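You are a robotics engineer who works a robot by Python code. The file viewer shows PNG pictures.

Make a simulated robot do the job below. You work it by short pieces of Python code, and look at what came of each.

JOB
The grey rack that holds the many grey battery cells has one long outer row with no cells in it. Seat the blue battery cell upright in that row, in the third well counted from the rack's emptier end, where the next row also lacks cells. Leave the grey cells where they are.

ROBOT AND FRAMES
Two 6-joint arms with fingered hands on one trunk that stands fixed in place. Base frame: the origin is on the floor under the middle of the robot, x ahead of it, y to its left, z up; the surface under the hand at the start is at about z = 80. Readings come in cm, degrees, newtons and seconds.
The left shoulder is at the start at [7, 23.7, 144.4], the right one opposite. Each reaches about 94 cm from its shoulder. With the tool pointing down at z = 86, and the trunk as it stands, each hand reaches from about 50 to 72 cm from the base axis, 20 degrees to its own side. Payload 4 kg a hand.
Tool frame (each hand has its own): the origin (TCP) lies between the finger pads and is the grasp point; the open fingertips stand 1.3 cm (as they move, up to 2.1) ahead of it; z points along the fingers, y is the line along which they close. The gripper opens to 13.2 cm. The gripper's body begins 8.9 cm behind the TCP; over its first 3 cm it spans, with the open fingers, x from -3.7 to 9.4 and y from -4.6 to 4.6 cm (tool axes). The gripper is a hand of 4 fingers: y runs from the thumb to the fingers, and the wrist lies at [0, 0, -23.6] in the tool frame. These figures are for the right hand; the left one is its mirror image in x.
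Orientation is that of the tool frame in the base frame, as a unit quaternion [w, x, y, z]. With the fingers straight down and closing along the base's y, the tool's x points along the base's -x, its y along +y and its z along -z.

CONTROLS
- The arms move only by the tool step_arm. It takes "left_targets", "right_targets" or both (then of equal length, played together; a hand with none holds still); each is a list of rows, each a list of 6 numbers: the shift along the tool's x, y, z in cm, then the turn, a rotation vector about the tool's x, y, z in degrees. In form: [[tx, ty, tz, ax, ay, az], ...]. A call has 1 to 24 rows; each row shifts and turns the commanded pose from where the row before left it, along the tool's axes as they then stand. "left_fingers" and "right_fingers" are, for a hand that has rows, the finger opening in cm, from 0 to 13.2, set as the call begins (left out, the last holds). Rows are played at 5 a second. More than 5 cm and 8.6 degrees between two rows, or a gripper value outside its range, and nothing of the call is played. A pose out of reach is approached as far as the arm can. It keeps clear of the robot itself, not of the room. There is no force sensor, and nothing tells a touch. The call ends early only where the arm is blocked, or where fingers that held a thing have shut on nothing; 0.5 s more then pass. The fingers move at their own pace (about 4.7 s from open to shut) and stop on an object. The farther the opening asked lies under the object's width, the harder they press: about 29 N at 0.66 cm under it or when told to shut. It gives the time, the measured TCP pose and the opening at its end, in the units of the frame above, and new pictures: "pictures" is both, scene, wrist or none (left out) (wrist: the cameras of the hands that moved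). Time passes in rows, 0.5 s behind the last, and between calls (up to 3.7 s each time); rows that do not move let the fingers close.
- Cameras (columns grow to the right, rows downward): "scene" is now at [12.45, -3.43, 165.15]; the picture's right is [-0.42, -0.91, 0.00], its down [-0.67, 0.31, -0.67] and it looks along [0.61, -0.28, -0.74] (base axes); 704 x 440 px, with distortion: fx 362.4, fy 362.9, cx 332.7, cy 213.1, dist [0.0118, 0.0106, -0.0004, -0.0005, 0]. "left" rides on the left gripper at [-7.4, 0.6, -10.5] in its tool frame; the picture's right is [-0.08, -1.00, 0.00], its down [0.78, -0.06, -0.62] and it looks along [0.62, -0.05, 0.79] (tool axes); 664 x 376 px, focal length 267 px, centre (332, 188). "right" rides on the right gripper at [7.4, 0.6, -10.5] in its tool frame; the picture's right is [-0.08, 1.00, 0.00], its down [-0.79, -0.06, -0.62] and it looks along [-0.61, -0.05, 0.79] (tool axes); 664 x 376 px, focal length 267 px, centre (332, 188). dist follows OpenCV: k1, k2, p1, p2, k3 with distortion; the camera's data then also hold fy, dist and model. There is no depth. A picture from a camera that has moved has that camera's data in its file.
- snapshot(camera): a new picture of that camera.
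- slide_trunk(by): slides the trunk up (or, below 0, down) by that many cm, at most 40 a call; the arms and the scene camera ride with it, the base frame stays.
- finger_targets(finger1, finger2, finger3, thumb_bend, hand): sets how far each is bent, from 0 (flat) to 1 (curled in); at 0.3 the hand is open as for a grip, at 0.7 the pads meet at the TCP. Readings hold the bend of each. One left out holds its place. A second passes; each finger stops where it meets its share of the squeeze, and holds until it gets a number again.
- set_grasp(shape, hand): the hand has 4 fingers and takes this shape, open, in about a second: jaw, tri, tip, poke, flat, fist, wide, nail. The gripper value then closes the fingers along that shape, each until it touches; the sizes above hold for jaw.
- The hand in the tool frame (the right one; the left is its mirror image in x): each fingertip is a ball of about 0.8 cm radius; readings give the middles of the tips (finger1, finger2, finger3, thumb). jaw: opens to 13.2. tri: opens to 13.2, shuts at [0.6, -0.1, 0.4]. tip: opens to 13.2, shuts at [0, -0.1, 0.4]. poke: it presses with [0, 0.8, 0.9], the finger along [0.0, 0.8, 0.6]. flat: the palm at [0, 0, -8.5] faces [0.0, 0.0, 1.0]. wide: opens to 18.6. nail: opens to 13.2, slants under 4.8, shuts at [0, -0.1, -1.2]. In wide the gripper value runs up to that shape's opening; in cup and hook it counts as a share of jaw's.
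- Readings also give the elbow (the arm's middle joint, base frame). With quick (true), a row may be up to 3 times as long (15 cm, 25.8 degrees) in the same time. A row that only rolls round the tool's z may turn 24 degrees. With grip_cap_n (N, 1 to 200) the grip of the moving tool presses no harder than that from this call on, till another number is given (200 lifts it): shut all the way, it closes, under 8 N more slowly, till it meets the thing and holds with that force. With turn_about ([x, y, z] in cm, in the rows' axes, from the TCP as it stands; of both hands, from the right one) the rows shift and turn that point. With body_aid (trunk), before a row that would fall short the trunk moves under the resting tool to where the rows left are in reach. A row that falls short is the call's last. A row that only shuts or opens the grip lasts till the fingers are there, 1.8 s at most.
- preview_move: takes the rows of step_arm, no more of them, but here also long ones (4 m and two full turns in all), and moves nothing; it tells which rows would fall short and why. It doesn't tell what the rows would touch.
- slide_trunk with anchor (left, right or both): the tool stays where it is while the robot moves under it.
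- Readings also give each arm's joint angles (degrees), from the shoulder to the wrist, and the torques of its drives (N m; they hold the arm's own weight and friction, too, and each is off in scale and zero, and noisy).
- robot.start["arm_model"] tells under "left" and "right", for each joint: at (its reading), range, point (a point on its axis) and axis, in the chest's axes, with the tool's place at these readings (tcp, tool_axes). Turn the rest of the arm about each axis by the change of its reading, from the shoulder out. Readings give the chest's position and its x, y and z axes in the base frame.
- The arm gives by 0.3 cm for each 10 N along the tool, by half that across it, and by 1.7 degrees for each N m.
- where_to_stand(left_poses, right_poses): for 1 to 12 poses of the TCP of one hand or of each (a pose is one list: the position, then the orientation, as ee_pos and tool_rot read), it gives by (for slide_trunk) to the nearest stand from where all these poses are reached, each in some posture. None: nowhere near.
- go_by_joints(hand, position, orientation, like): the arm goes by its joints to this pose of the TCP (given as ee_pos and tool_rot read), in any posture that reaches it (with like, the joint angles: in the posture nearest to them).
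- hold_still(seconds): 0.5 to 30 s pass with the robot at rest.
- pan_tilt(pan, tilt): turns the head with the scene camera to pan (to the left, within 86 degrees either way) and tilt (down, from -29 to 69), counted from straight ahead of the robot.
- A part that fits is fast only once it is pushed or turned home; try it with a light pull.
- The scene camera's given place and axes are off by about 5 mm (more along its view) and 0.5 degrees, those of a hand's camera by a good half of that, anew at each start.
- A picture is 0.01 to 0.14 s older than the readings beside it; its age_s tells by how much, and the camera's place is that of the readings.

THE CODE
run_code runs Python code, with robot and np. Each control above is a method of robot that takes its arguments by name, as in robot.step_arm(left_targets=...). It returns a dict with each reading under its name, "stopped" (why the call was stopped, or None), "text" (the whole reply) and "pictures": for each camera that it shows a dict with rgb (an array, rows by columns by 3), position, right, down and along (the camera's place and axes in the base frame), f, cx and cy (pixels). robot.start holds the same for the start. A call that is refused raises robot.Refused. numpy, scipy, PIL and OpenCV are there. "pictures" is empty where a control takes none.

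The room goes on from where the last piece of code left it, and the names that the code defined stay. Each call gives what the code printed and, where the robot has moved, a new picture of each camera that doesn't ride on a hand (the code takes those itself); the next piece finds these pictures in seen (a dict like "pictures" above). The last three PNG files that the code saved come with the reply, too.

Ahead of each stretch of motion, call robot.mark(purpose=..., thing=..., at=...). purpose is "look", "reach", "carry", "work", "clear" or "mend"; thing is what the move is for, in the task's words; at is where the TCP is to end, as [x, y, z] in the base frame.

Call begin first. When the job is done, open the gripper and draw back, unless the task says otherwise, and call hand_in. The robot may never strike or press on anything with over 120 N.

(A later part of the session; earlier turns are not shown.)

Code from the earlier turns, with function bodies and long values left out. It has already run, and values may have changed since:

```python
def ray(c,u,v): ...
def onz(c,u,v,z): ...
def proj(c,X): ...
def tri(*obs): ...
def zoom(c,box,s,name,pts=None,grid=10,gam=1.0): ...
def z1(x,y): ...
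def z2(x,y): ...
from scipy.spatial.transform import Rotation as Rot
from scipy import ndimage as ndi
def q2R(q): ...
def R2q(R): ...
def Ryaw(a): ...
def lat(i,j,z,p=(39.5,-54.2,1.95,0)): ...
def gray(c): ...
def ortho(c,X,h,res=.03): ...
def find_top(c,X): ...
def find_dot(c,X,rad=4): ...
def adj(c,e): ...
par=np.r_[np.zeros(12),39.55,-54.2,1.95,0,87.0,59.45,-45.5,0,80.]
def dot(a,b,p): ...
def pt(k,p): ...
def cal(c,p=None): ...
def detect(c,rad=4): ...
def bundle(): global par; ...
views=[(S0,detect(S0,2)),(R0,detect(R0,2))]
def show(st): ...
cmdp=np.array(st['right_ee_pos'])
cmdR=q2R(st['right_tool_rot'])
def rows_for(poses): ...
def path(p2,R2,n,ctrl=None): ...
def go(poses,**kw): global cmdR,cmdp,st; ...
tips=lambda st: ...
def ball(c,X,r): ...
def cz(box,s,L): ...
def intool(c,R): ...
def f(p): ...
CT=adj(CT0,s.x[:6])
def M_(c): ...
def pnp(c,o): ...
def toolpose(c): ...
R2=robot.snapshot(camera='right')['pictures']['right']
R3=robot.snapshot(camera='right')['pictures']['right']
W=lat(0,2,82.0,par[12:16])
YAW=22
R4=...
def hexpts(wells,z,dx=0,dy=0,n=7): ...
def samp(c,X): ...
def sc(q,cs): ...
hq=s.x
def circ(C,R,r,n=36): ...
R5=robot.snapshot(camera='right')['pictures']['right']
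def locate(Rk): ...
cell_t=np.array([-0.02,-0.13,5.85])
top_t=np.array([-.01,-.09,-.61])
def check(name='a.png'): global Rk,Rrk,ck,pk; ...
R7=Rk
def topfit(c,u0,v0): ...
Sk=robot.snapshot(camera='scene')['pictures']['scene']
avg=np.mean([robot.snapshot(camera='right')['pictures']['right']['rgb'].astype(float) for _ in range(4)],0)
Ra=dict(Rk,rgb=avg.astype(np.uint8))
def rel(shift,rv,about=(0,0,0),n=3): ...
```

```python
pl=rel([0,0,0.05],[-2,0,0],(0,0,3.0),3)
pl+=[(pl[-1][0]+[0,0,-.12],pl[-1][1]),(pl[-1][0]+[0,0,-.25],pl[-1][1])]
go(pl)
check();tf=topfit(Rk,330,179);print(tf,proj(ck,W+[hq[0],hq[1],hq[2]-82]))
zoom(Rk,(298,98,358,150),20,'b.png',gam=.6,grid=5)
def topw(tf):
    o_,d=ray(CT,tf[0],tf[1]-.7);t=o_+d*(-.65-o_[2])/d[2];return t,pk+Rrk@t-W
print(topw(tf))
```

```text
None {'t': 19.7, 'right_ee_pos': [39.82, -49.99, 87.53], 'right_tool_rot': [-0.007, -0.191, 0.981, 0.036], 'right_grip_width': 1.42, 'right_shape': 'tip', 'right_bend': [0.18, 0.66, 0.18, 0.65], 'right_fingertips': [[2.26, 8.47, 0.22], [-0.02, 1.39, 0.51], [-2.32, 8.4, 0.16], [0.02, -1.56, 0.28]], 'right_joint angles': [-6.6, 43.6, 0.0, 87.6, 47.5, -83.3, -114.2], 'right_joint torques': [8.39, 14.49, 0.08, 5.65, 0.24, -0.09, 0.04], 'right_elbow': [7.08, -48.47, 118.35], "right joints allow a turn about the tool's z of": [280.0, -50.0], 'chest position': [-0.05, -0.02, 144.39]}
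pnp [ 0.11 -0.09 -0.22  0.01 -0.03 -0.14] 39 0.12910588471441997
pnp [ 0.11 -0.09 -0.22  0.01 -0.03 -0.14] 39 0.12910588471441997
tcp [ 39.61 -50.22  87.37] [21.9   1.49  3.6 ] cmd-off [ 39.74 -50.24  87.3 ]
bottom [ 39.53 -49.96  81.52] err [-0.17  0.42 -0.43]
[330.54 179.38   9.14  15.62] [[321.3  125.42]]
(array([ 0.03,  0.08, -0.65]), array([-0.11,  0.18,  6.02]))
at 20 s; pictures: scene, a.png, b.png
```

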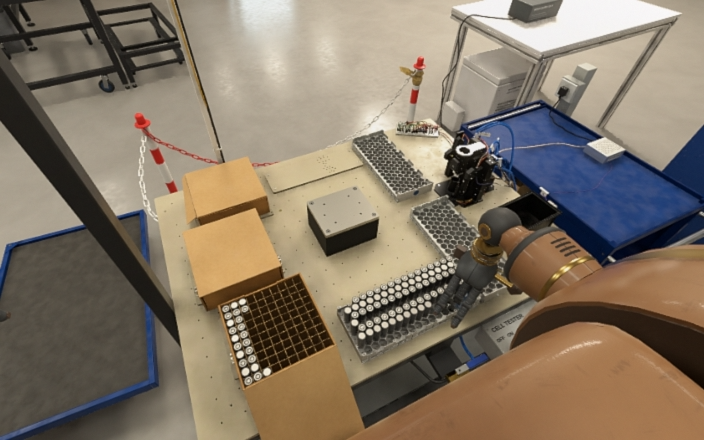

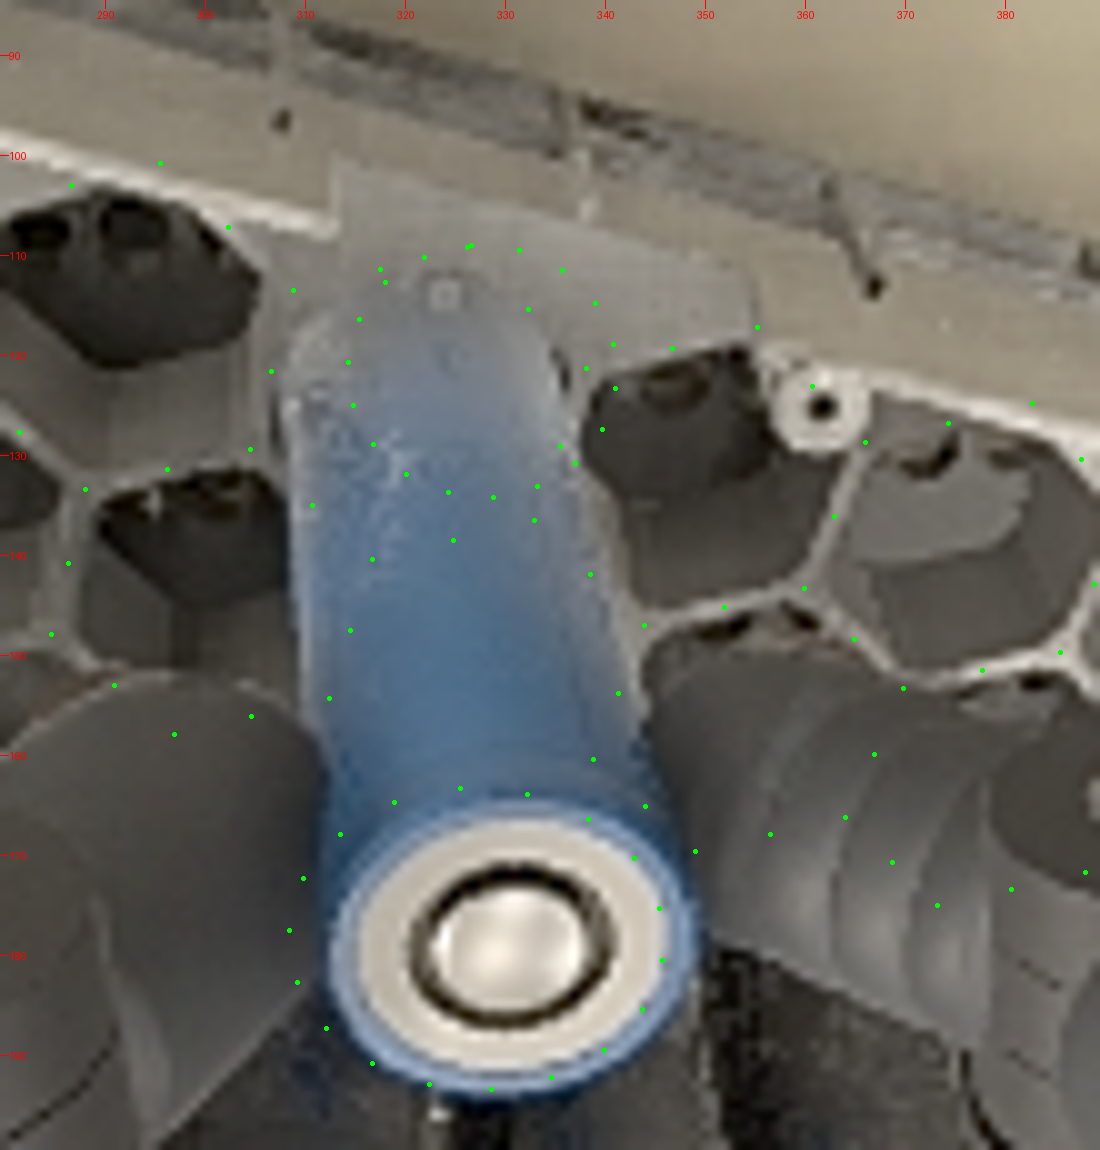

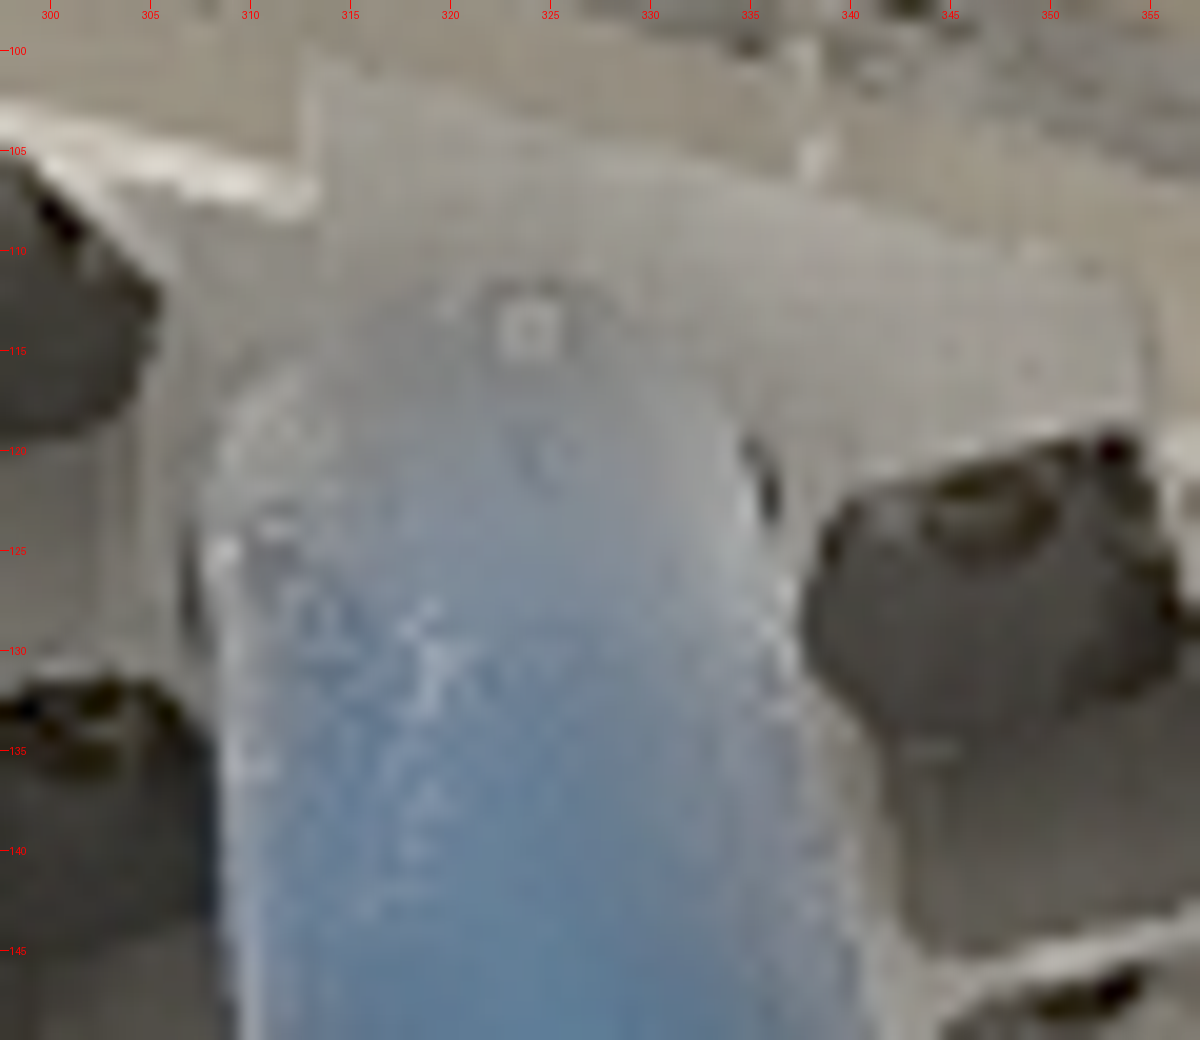

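```python
o_,d=ray(CT,267,175);print(o_+d*(1.15-o_[0])/d[0])
go([(cmdp+d_,cmdR) for d_ in np.array([[.04,-.08,-.08],[.08,-.16,-.25],[.08,-.17,-.52],[.08,-.17,-.8],[.08,-.17,-1.03],[.08,-.17,-1.2]])])
check();tf=topfit(Rk,330,179);print(tf,topw(tf))
zoom(Rk,(0,0,664,376),2,'b.png',gam=.7,grid=50)
```

```text
[ 1.15 -2.58 -1.63]
None {'t': 21.2, 'right_ee_pos': [40.09, -50.03, 86.24], 'right_tool_rot': [-0.007, -0.191, 0.981, 0.036], 'right_grip_width': 1.41, 'right_shape': 'tip', 'right_bend': [0.18, 0.66, 0.18, 0.65], 'right_fingertips': [[2.26, 8.47, 0.22], [-0.02, 1.39, 0.51], [-2.32, 8.4, 0.16], [0.1, -1.74, 0.2]], 'right_joint angles': [-5.6, 42.1, 0.0, 85.2, 46.3, -82.6, -115.8], 'right_joint torques': [9.35, 13.86, 0.1, 5.68, -0.02, -0.06, 0.04], 'right_elbow': [7.54, -47.77, 117.75], "right joints allow a turn about the tool's z of": [280.0, -50.0], 'chest position': [-0.02, 0.01, 144.39]}
pnp [ 0.08 -0.14 -0.02 -0.01  0.02 -0.03] 34 0.12608739735676977
pnp [ 0.08 -0.14 -0.02 -0.01  0.02 -0.03] 34 0.12608739735676977
tcp [ 39.79 -50.39  86.18] [21.88  1.47  3.69] cmd-off [ 39.82 -50.41  86.1 ]
bottom [ 39.71 -50.13  80.33] err [ 0.01  0.25 -1.62]
[329.7  179.76   9.06  15.47] (array([ 0.01,  0.04, -0.65]), array([ 0.1 , -0.03,  4.83]))
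at 21 s; pictures: scene, a.png, b.png
```

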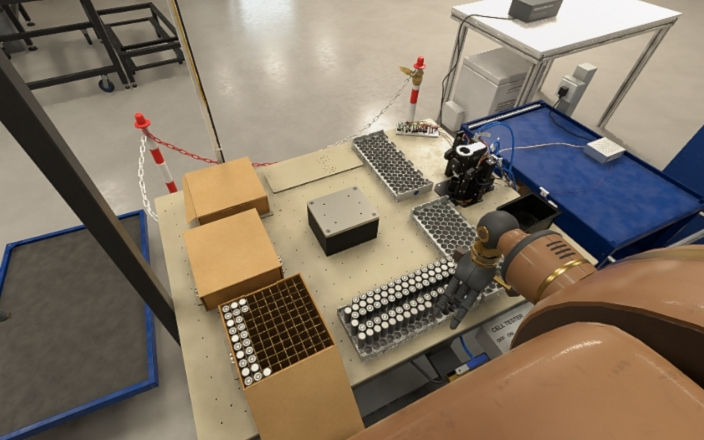

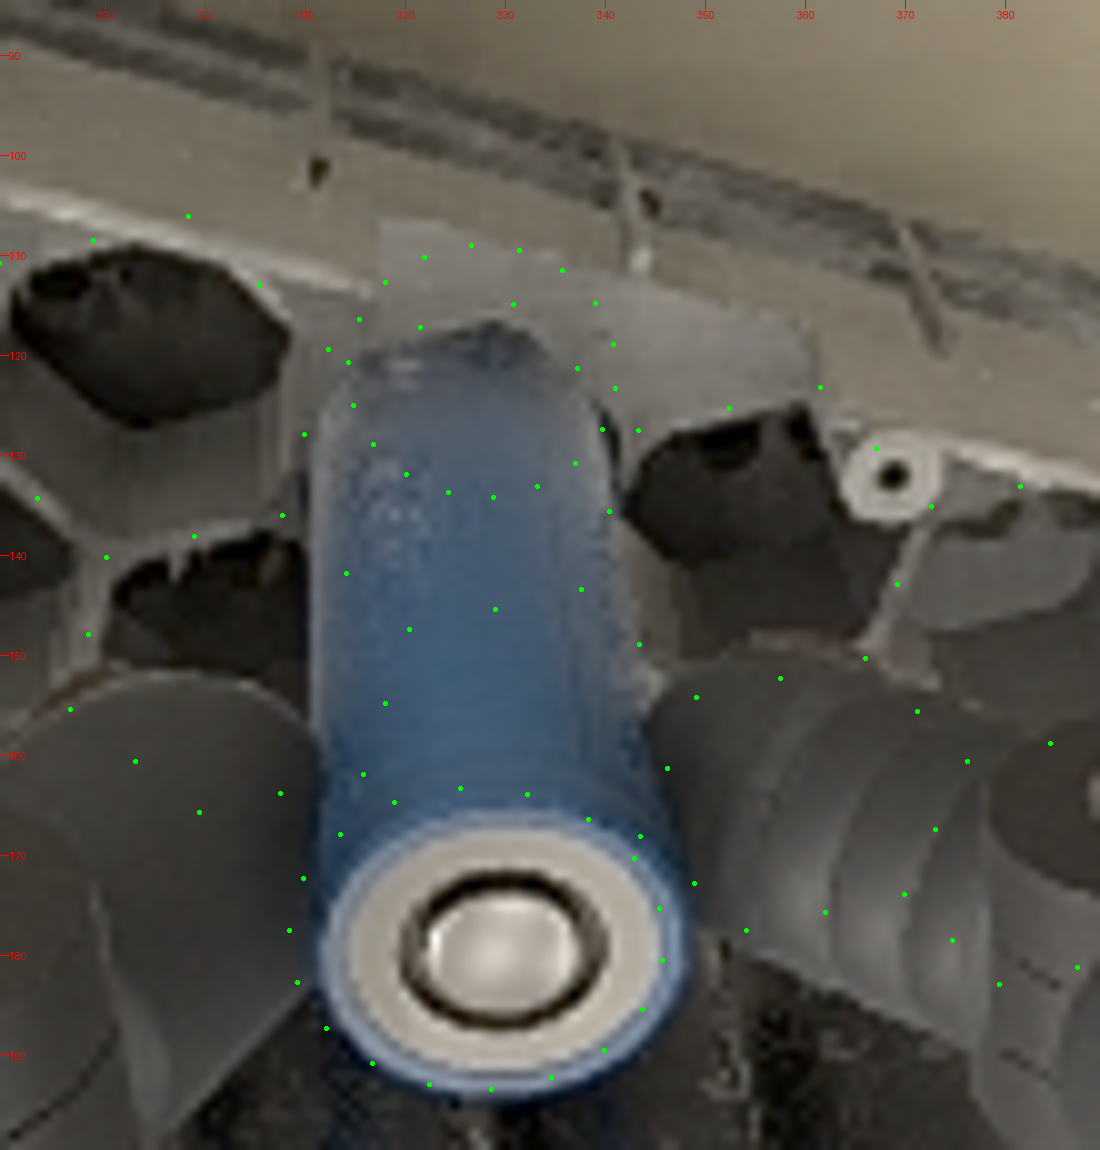

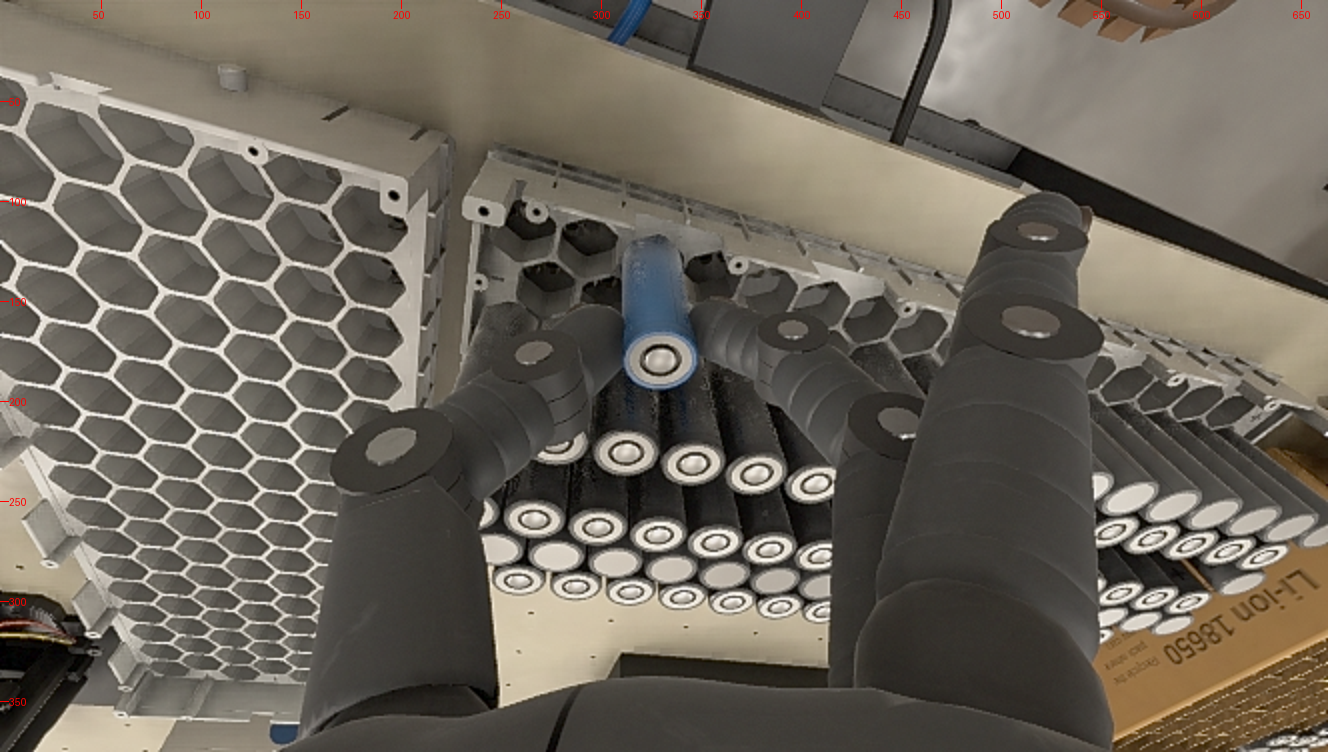

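```python
robot.mark(purpose='work',thing='blue battery cell',at=[float(W[0]),float(W[1]),86.1])
go([(cmdp+[-.02,0,-.1],cmdR),(cmdp+[-.03,0,-.18],cmdR)])
check();tf=topfit(Rk,330,179);print(tf,topw(tf))
```

```text
None {'t': 22.1, 'right_ee_pos': [40.19, -50.14, 86.25], 'right_tool_rot': [-0.006, -0.191, 0.981, 0.035], 'right_grip_width': 1.42, 'right_shape': 'tip', 'right_bend': [0.18, 0.66, 0.18, 0.65], 'right_fingertips': [[2.26, 8.47, 0.22], [-0.02, 1.39, 0.51], [-2.32, 8.4, 0.16], [-0.09, -1.59, 0.25]], 'right_joint angles': [-5.6, 42.0, 0.0, 85.0, 46.1, -82.4, -115.9], 'right_joint torques': [7.69, 13.07, 0.28, 5.73, 0.2, 0.11, 0.09], 'right_elbow': [7.61, -47.61, 117.61], "right joints allow a turn about the tool's z of": [280.0, -50.0], 'chest position': [-0.03, 0.06, 144.37]}
pnp [ 0.14 -0.09 -0.11  0.08 -0.1  -0.23] 35 0.12609779545118727
pnp [ 0.14 -0.09 -0.11  0.08 -0.09 -0.23] 34 0.11802466757416141
tcp [ 39.78 -50.36  86.1 ] [21.98  1.45  3.58] cmd-off [ 39.79 -50.41  85.92]
bottom [ 39.7  -50.1   80.25] err [ 0.    0.28 -1.7 ]
[329.89 180.13   9.09  15.55] (array([-0.01,  0.04, -0.65]), array([0.11, 0.02, 4.75]))
at 22 s; pictures: scene, a.png
```

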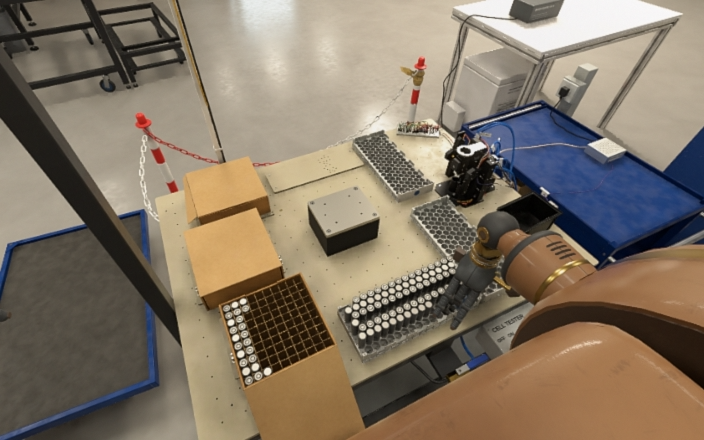

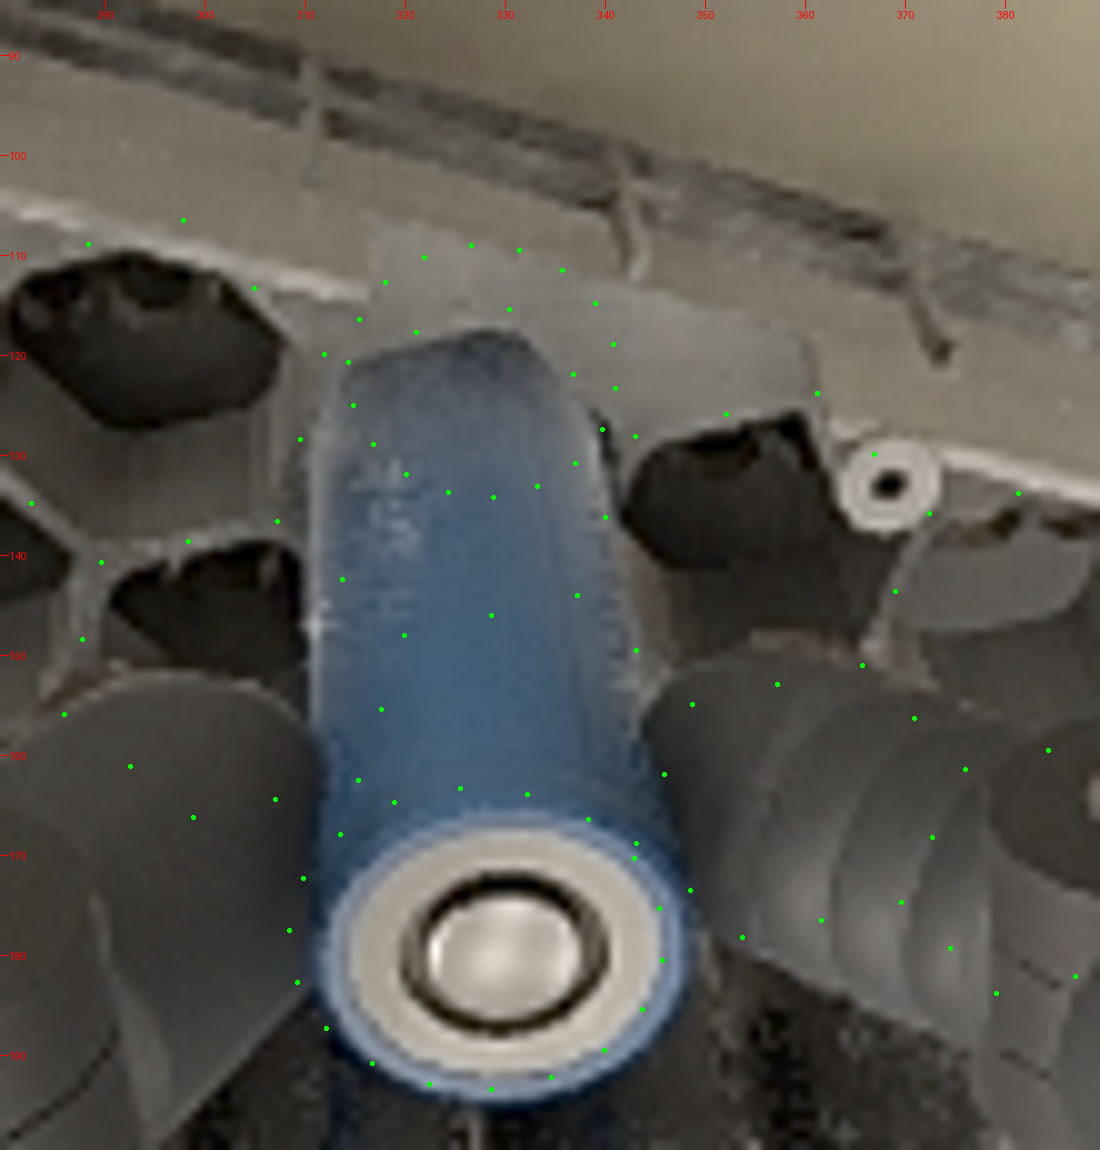

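```python
robot.mark(purpose='clear',thing='blue battery cell',at=[40.,-54.,104.])
go([(cmdp+[-.03,0,.1],cmdR)]*4,right_fingers=2.8)
check();zoom(Rk,(230,90,440,240),6,'a.png',gam=.6)
```

```text
None {'t': 23.4, 'right_ee_pos': [39.92, -50.16, 86.18], 'right_tool_rot': [-0.006, -0.19, 0.981, 0.035], 'right_grip_width': 2.75, 'right_shape': 'tip', 'right_bend': [0.06, 0.62, 0.06, 0.61], 'right_fingertips': [[2.3, 9.93, -0.95], [-0.06, 2.25, 0.63], [-2.27, 9.95, -0.88], [-0.01, -2.34, 0.36]], 'right_joint angles': [-5.9, 42.1, 0.0, 85.2, 46.3, -82.3, -115.7], 'right_joint torques': [8.64, 13.97, -0.01, 5.71, 0.15, -0.12, 0.02], 'right_elbow': [7.26, -47.78, 117.39], "right joints allow a turn about the tool's z of": [280.0, -50.0], 'chest position': [0.01, 0.05, 144.38]}
pnp [ 0.1  -0.29 -0.07 -0.09 -0.05 -0.06] 26 0.08886715712051796
pnp [ 0.11 -0.29 -0.06 -0.09 -0.06 -0.06] 25 0.0919884437550138
tcp [ 39.68 -50.41  86.03] [21.74  1.46  3.69] cmd-off [ 39.76 -50.41  86.02]
bottom [ 39.6  -50.15  80.18] err [-0.1   0.23 -1.76]
at 23 s; pictures: scene, a.png
```

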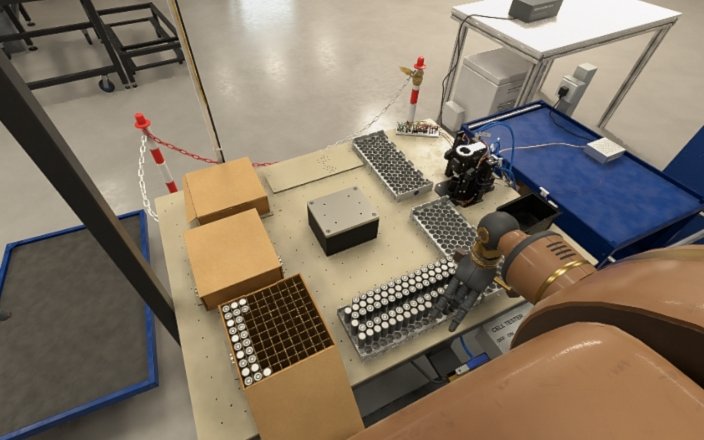

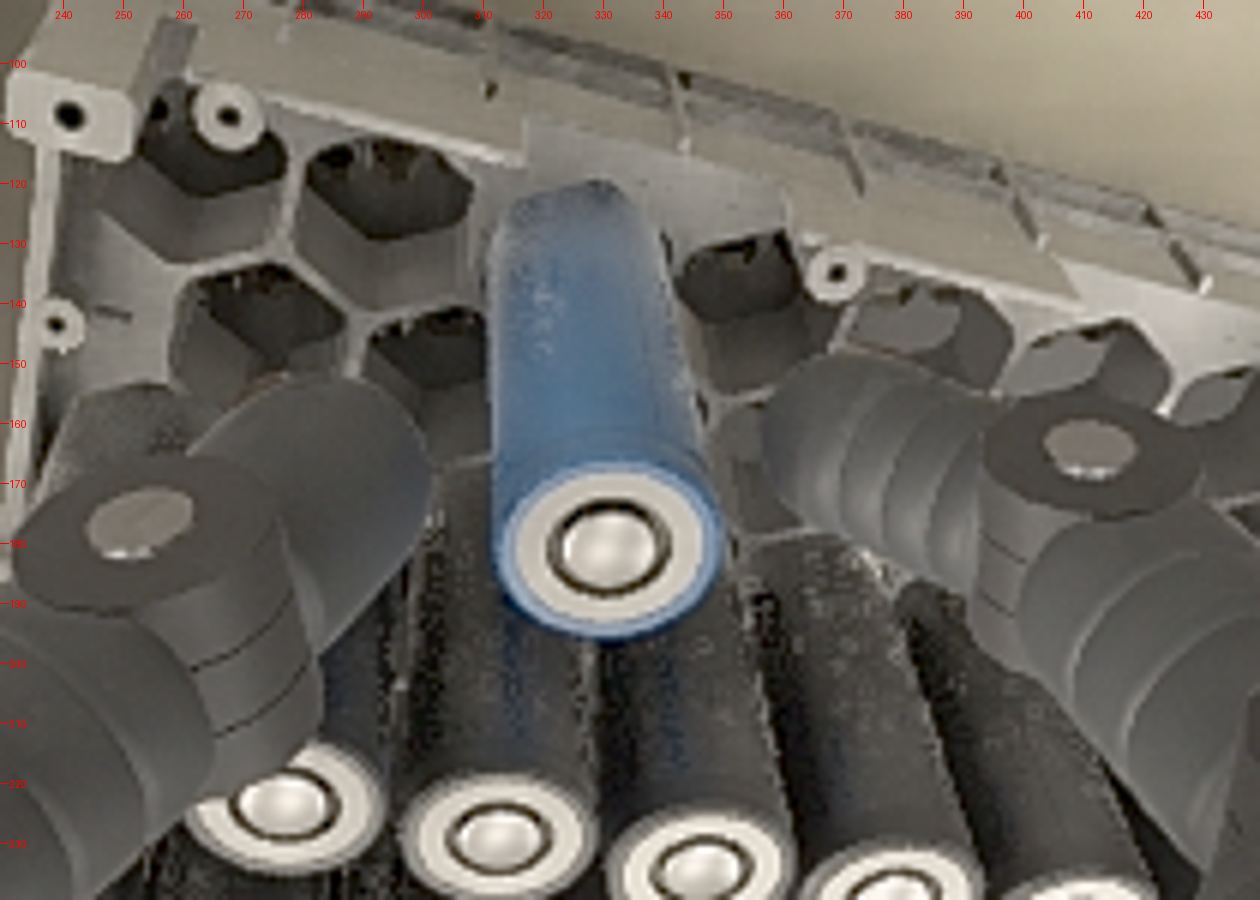

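```python
go([(cmdp+[0,0,z],cmdR) for z in(.6,1.6,3.0)])
go(path([40,-55,104],Ryaw(YAW),12,[cmdp+[0,0,8]]),right_fingers=10)
Rf=robot.snapshot(camera='right')['pictures']['right'];Sf=robot.snapshot(camera='scene')['pictures']['scene']
cf,pf,Rrf,of=locate(Rf)
Wt=np.array([W[0],W[1],par[16]])
a=find_top(cf,Wt);b=find_top(cal(Sf),Wt);print(a,b,proj(cf,Wt),proj(cal(Sf),Wt))
if a is not None and b is not None: print(tri((cf,*a),(cal(Sf),*b)),Wt)
osf=detect(Sf,2);d=[np.linalg.norm(osf[k]-views[0][1][k]) for k in osf if k in views[0][1] and k[0]=='c'];print(len(d),np.median(d),max(d))
zoom(Sf,(330,235,510,370),7,'a.png',gam=.8,grid=0)
zoom(Rf,(280,20,560,200),5,'b.png',gam=.8,grid=0)
```

```text
None {'t': 24.6, 'right_ee_pos': [39.91, -50.14, 89.11], 'right_tool_rot': [-0.008, -0.191, 0.981, 0.035], 'right_grip_width': 2.78, 'right_shape': 'tip', 'right_bend': [0.02, 0.62, 0.02, 0.61], 'right_fingertips': [[2.21, 10.23, -1.25], [-0.06, 2.25, 0.63], [-2.29, 10.2, -1.23], [-0.01, -2.34, 0.36]], 'right_joint angles': [-7.1, 45.8, 0.0, 89.9, 49.7, -84.3, -112.6], 'right_joint torques': [9.19, 14.03, 0.09, 5.79, 0.06, -0.11, 0.07], 'right_elbow': [6.63, -49.52, 119.15], "right joints allow a turn about the tool's z of": [280.0, -60.0], 'chest position': [-0.19, -0.02, 144.41]}
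None {'t': 27.6, 'right_ee_pos': [40.22, -54.97, 103.9], 'right_tool_rot': [0.0, -0.192, 0.981, 0.001], 'right_grip_width': 9.78, 'right_shape': 'tip', 'right_bend': [0.02, 0.4, 0.02, 0.41], 'right_fingertips': [[2.21, 10.23, -1.25], [-0.01, 5.76, 0.49], [-2.29, 10.2, -1.23], [0.04, -5.9, 0.39]], 'right_joint angles': [-25.6, 88.6, 0.0, 102.9, 82.7, -65.3, -97.9], 'right_joint torques': [9.14, 16.78, -0.04, 0.4, 0.02, -0.07, -0.03], 'right_elbow': [9.66, -59.58, 142.0], "right joints allow a turn about the tool's z of": [270.0, -70.0], 'chest position': [0.05, -0.01, 144.32]}
pnp [ 0.11 -0.07 -0.14  0.05  0.01  0.  ] 65 0.09275608397662438
pnp [ 0.11 -0.07 -0.14  0.05  0.01  0.  ] 65 0.09275608397662438
tcp [ 39.95 -55.15 103.85] [22.01 -0.03  0.  ] cmd-off [ 39.81 -55.23 103.91]
[375.24  86.24] [462.94 295.45] [[375.3   86.15]] [[462.72 295.17]]
(array([ 39.65, -50.38,  86.82]), [np.float64(0.04487400099677956), np.float64(0.04487400099679876)]) [ 39.69 -50.37  86.83]
65 0.2031756184850356 0.4237631597158428
at 28 s; pictures: scene, a.png, b.png
```

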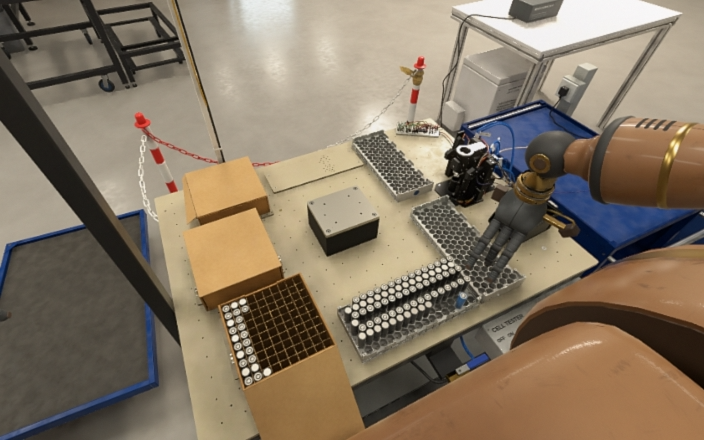

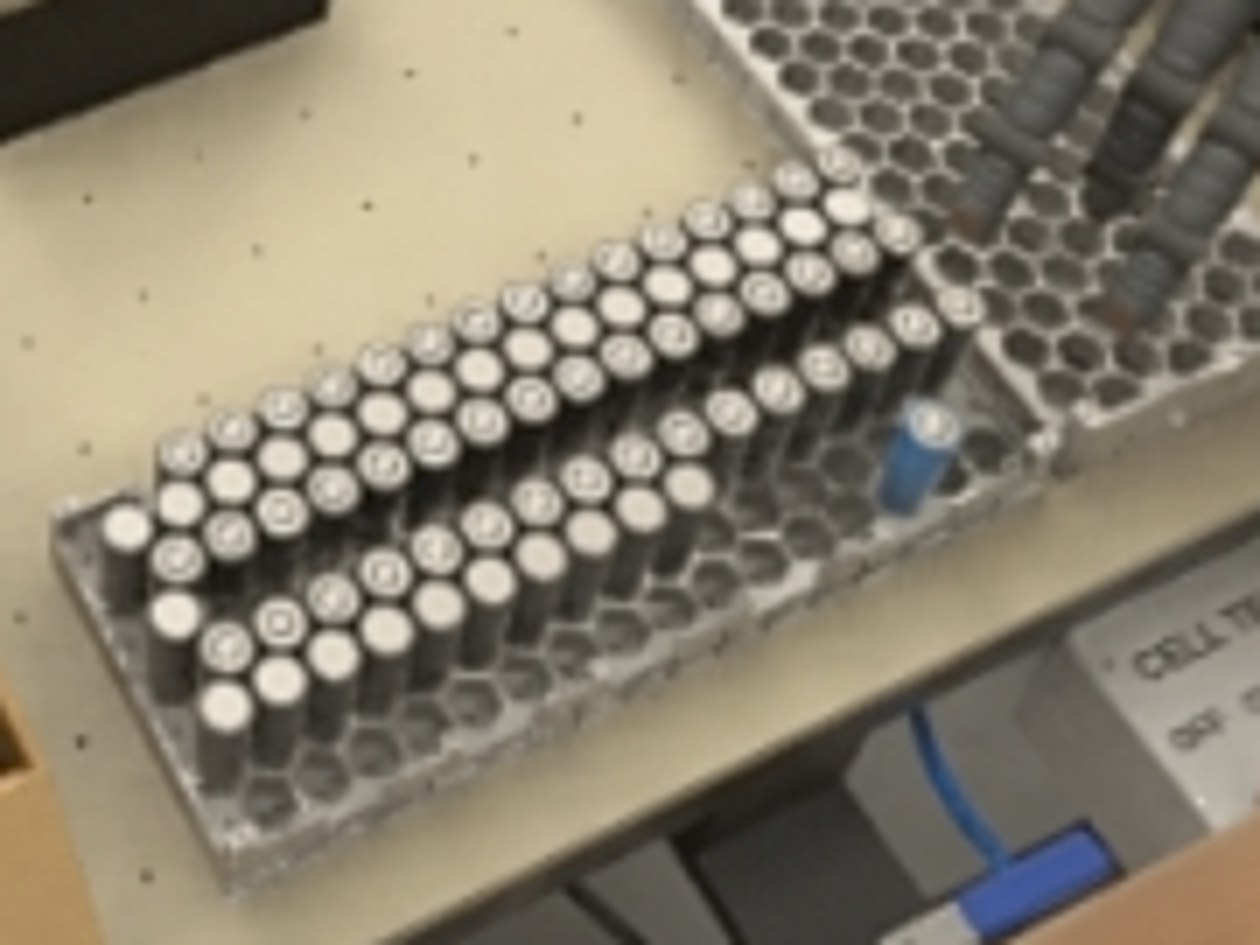

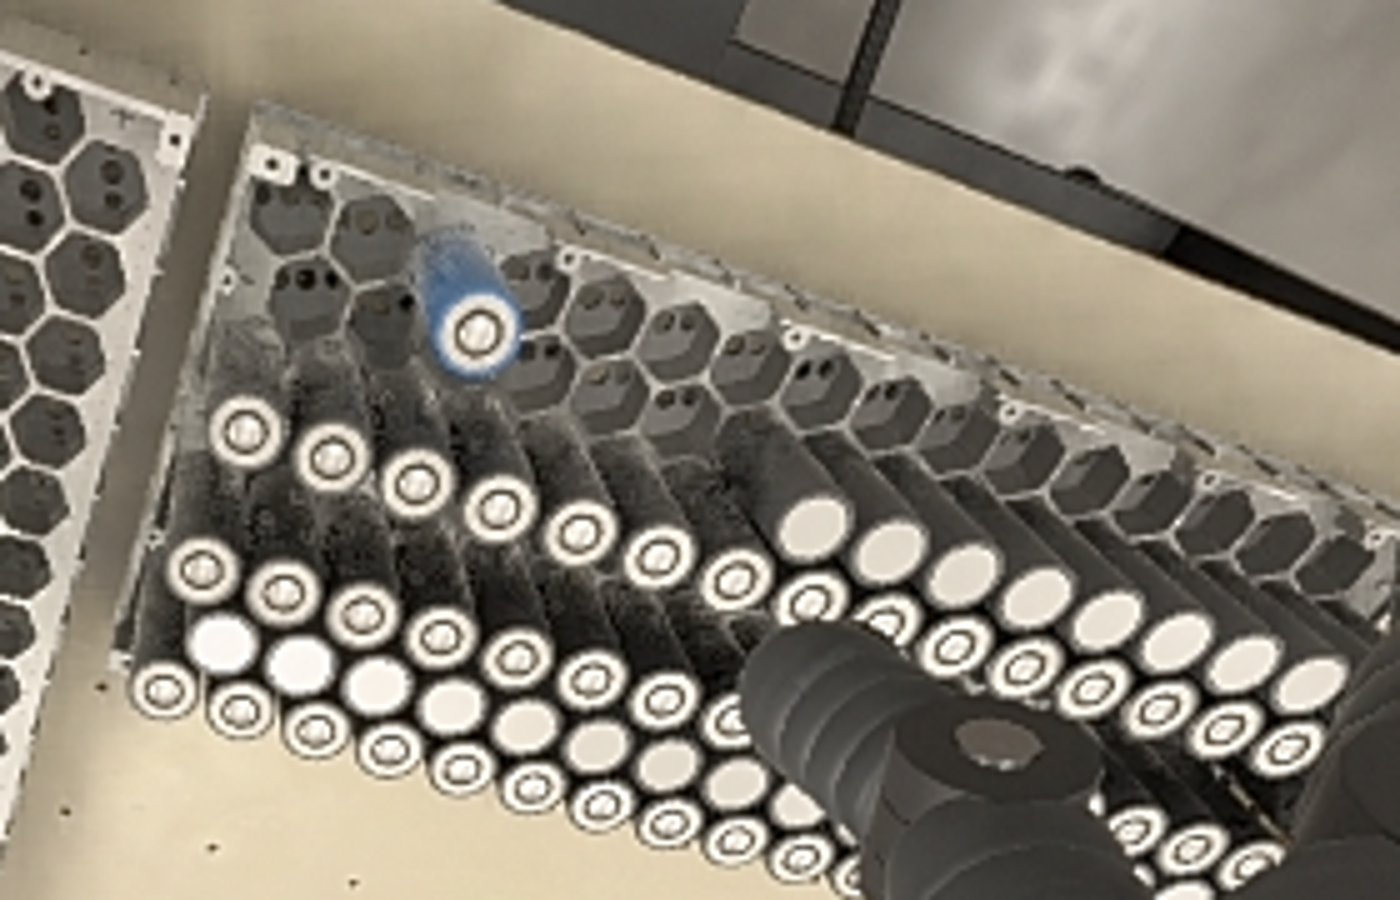

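Request:
hand_in()

```text
Handed in.
```

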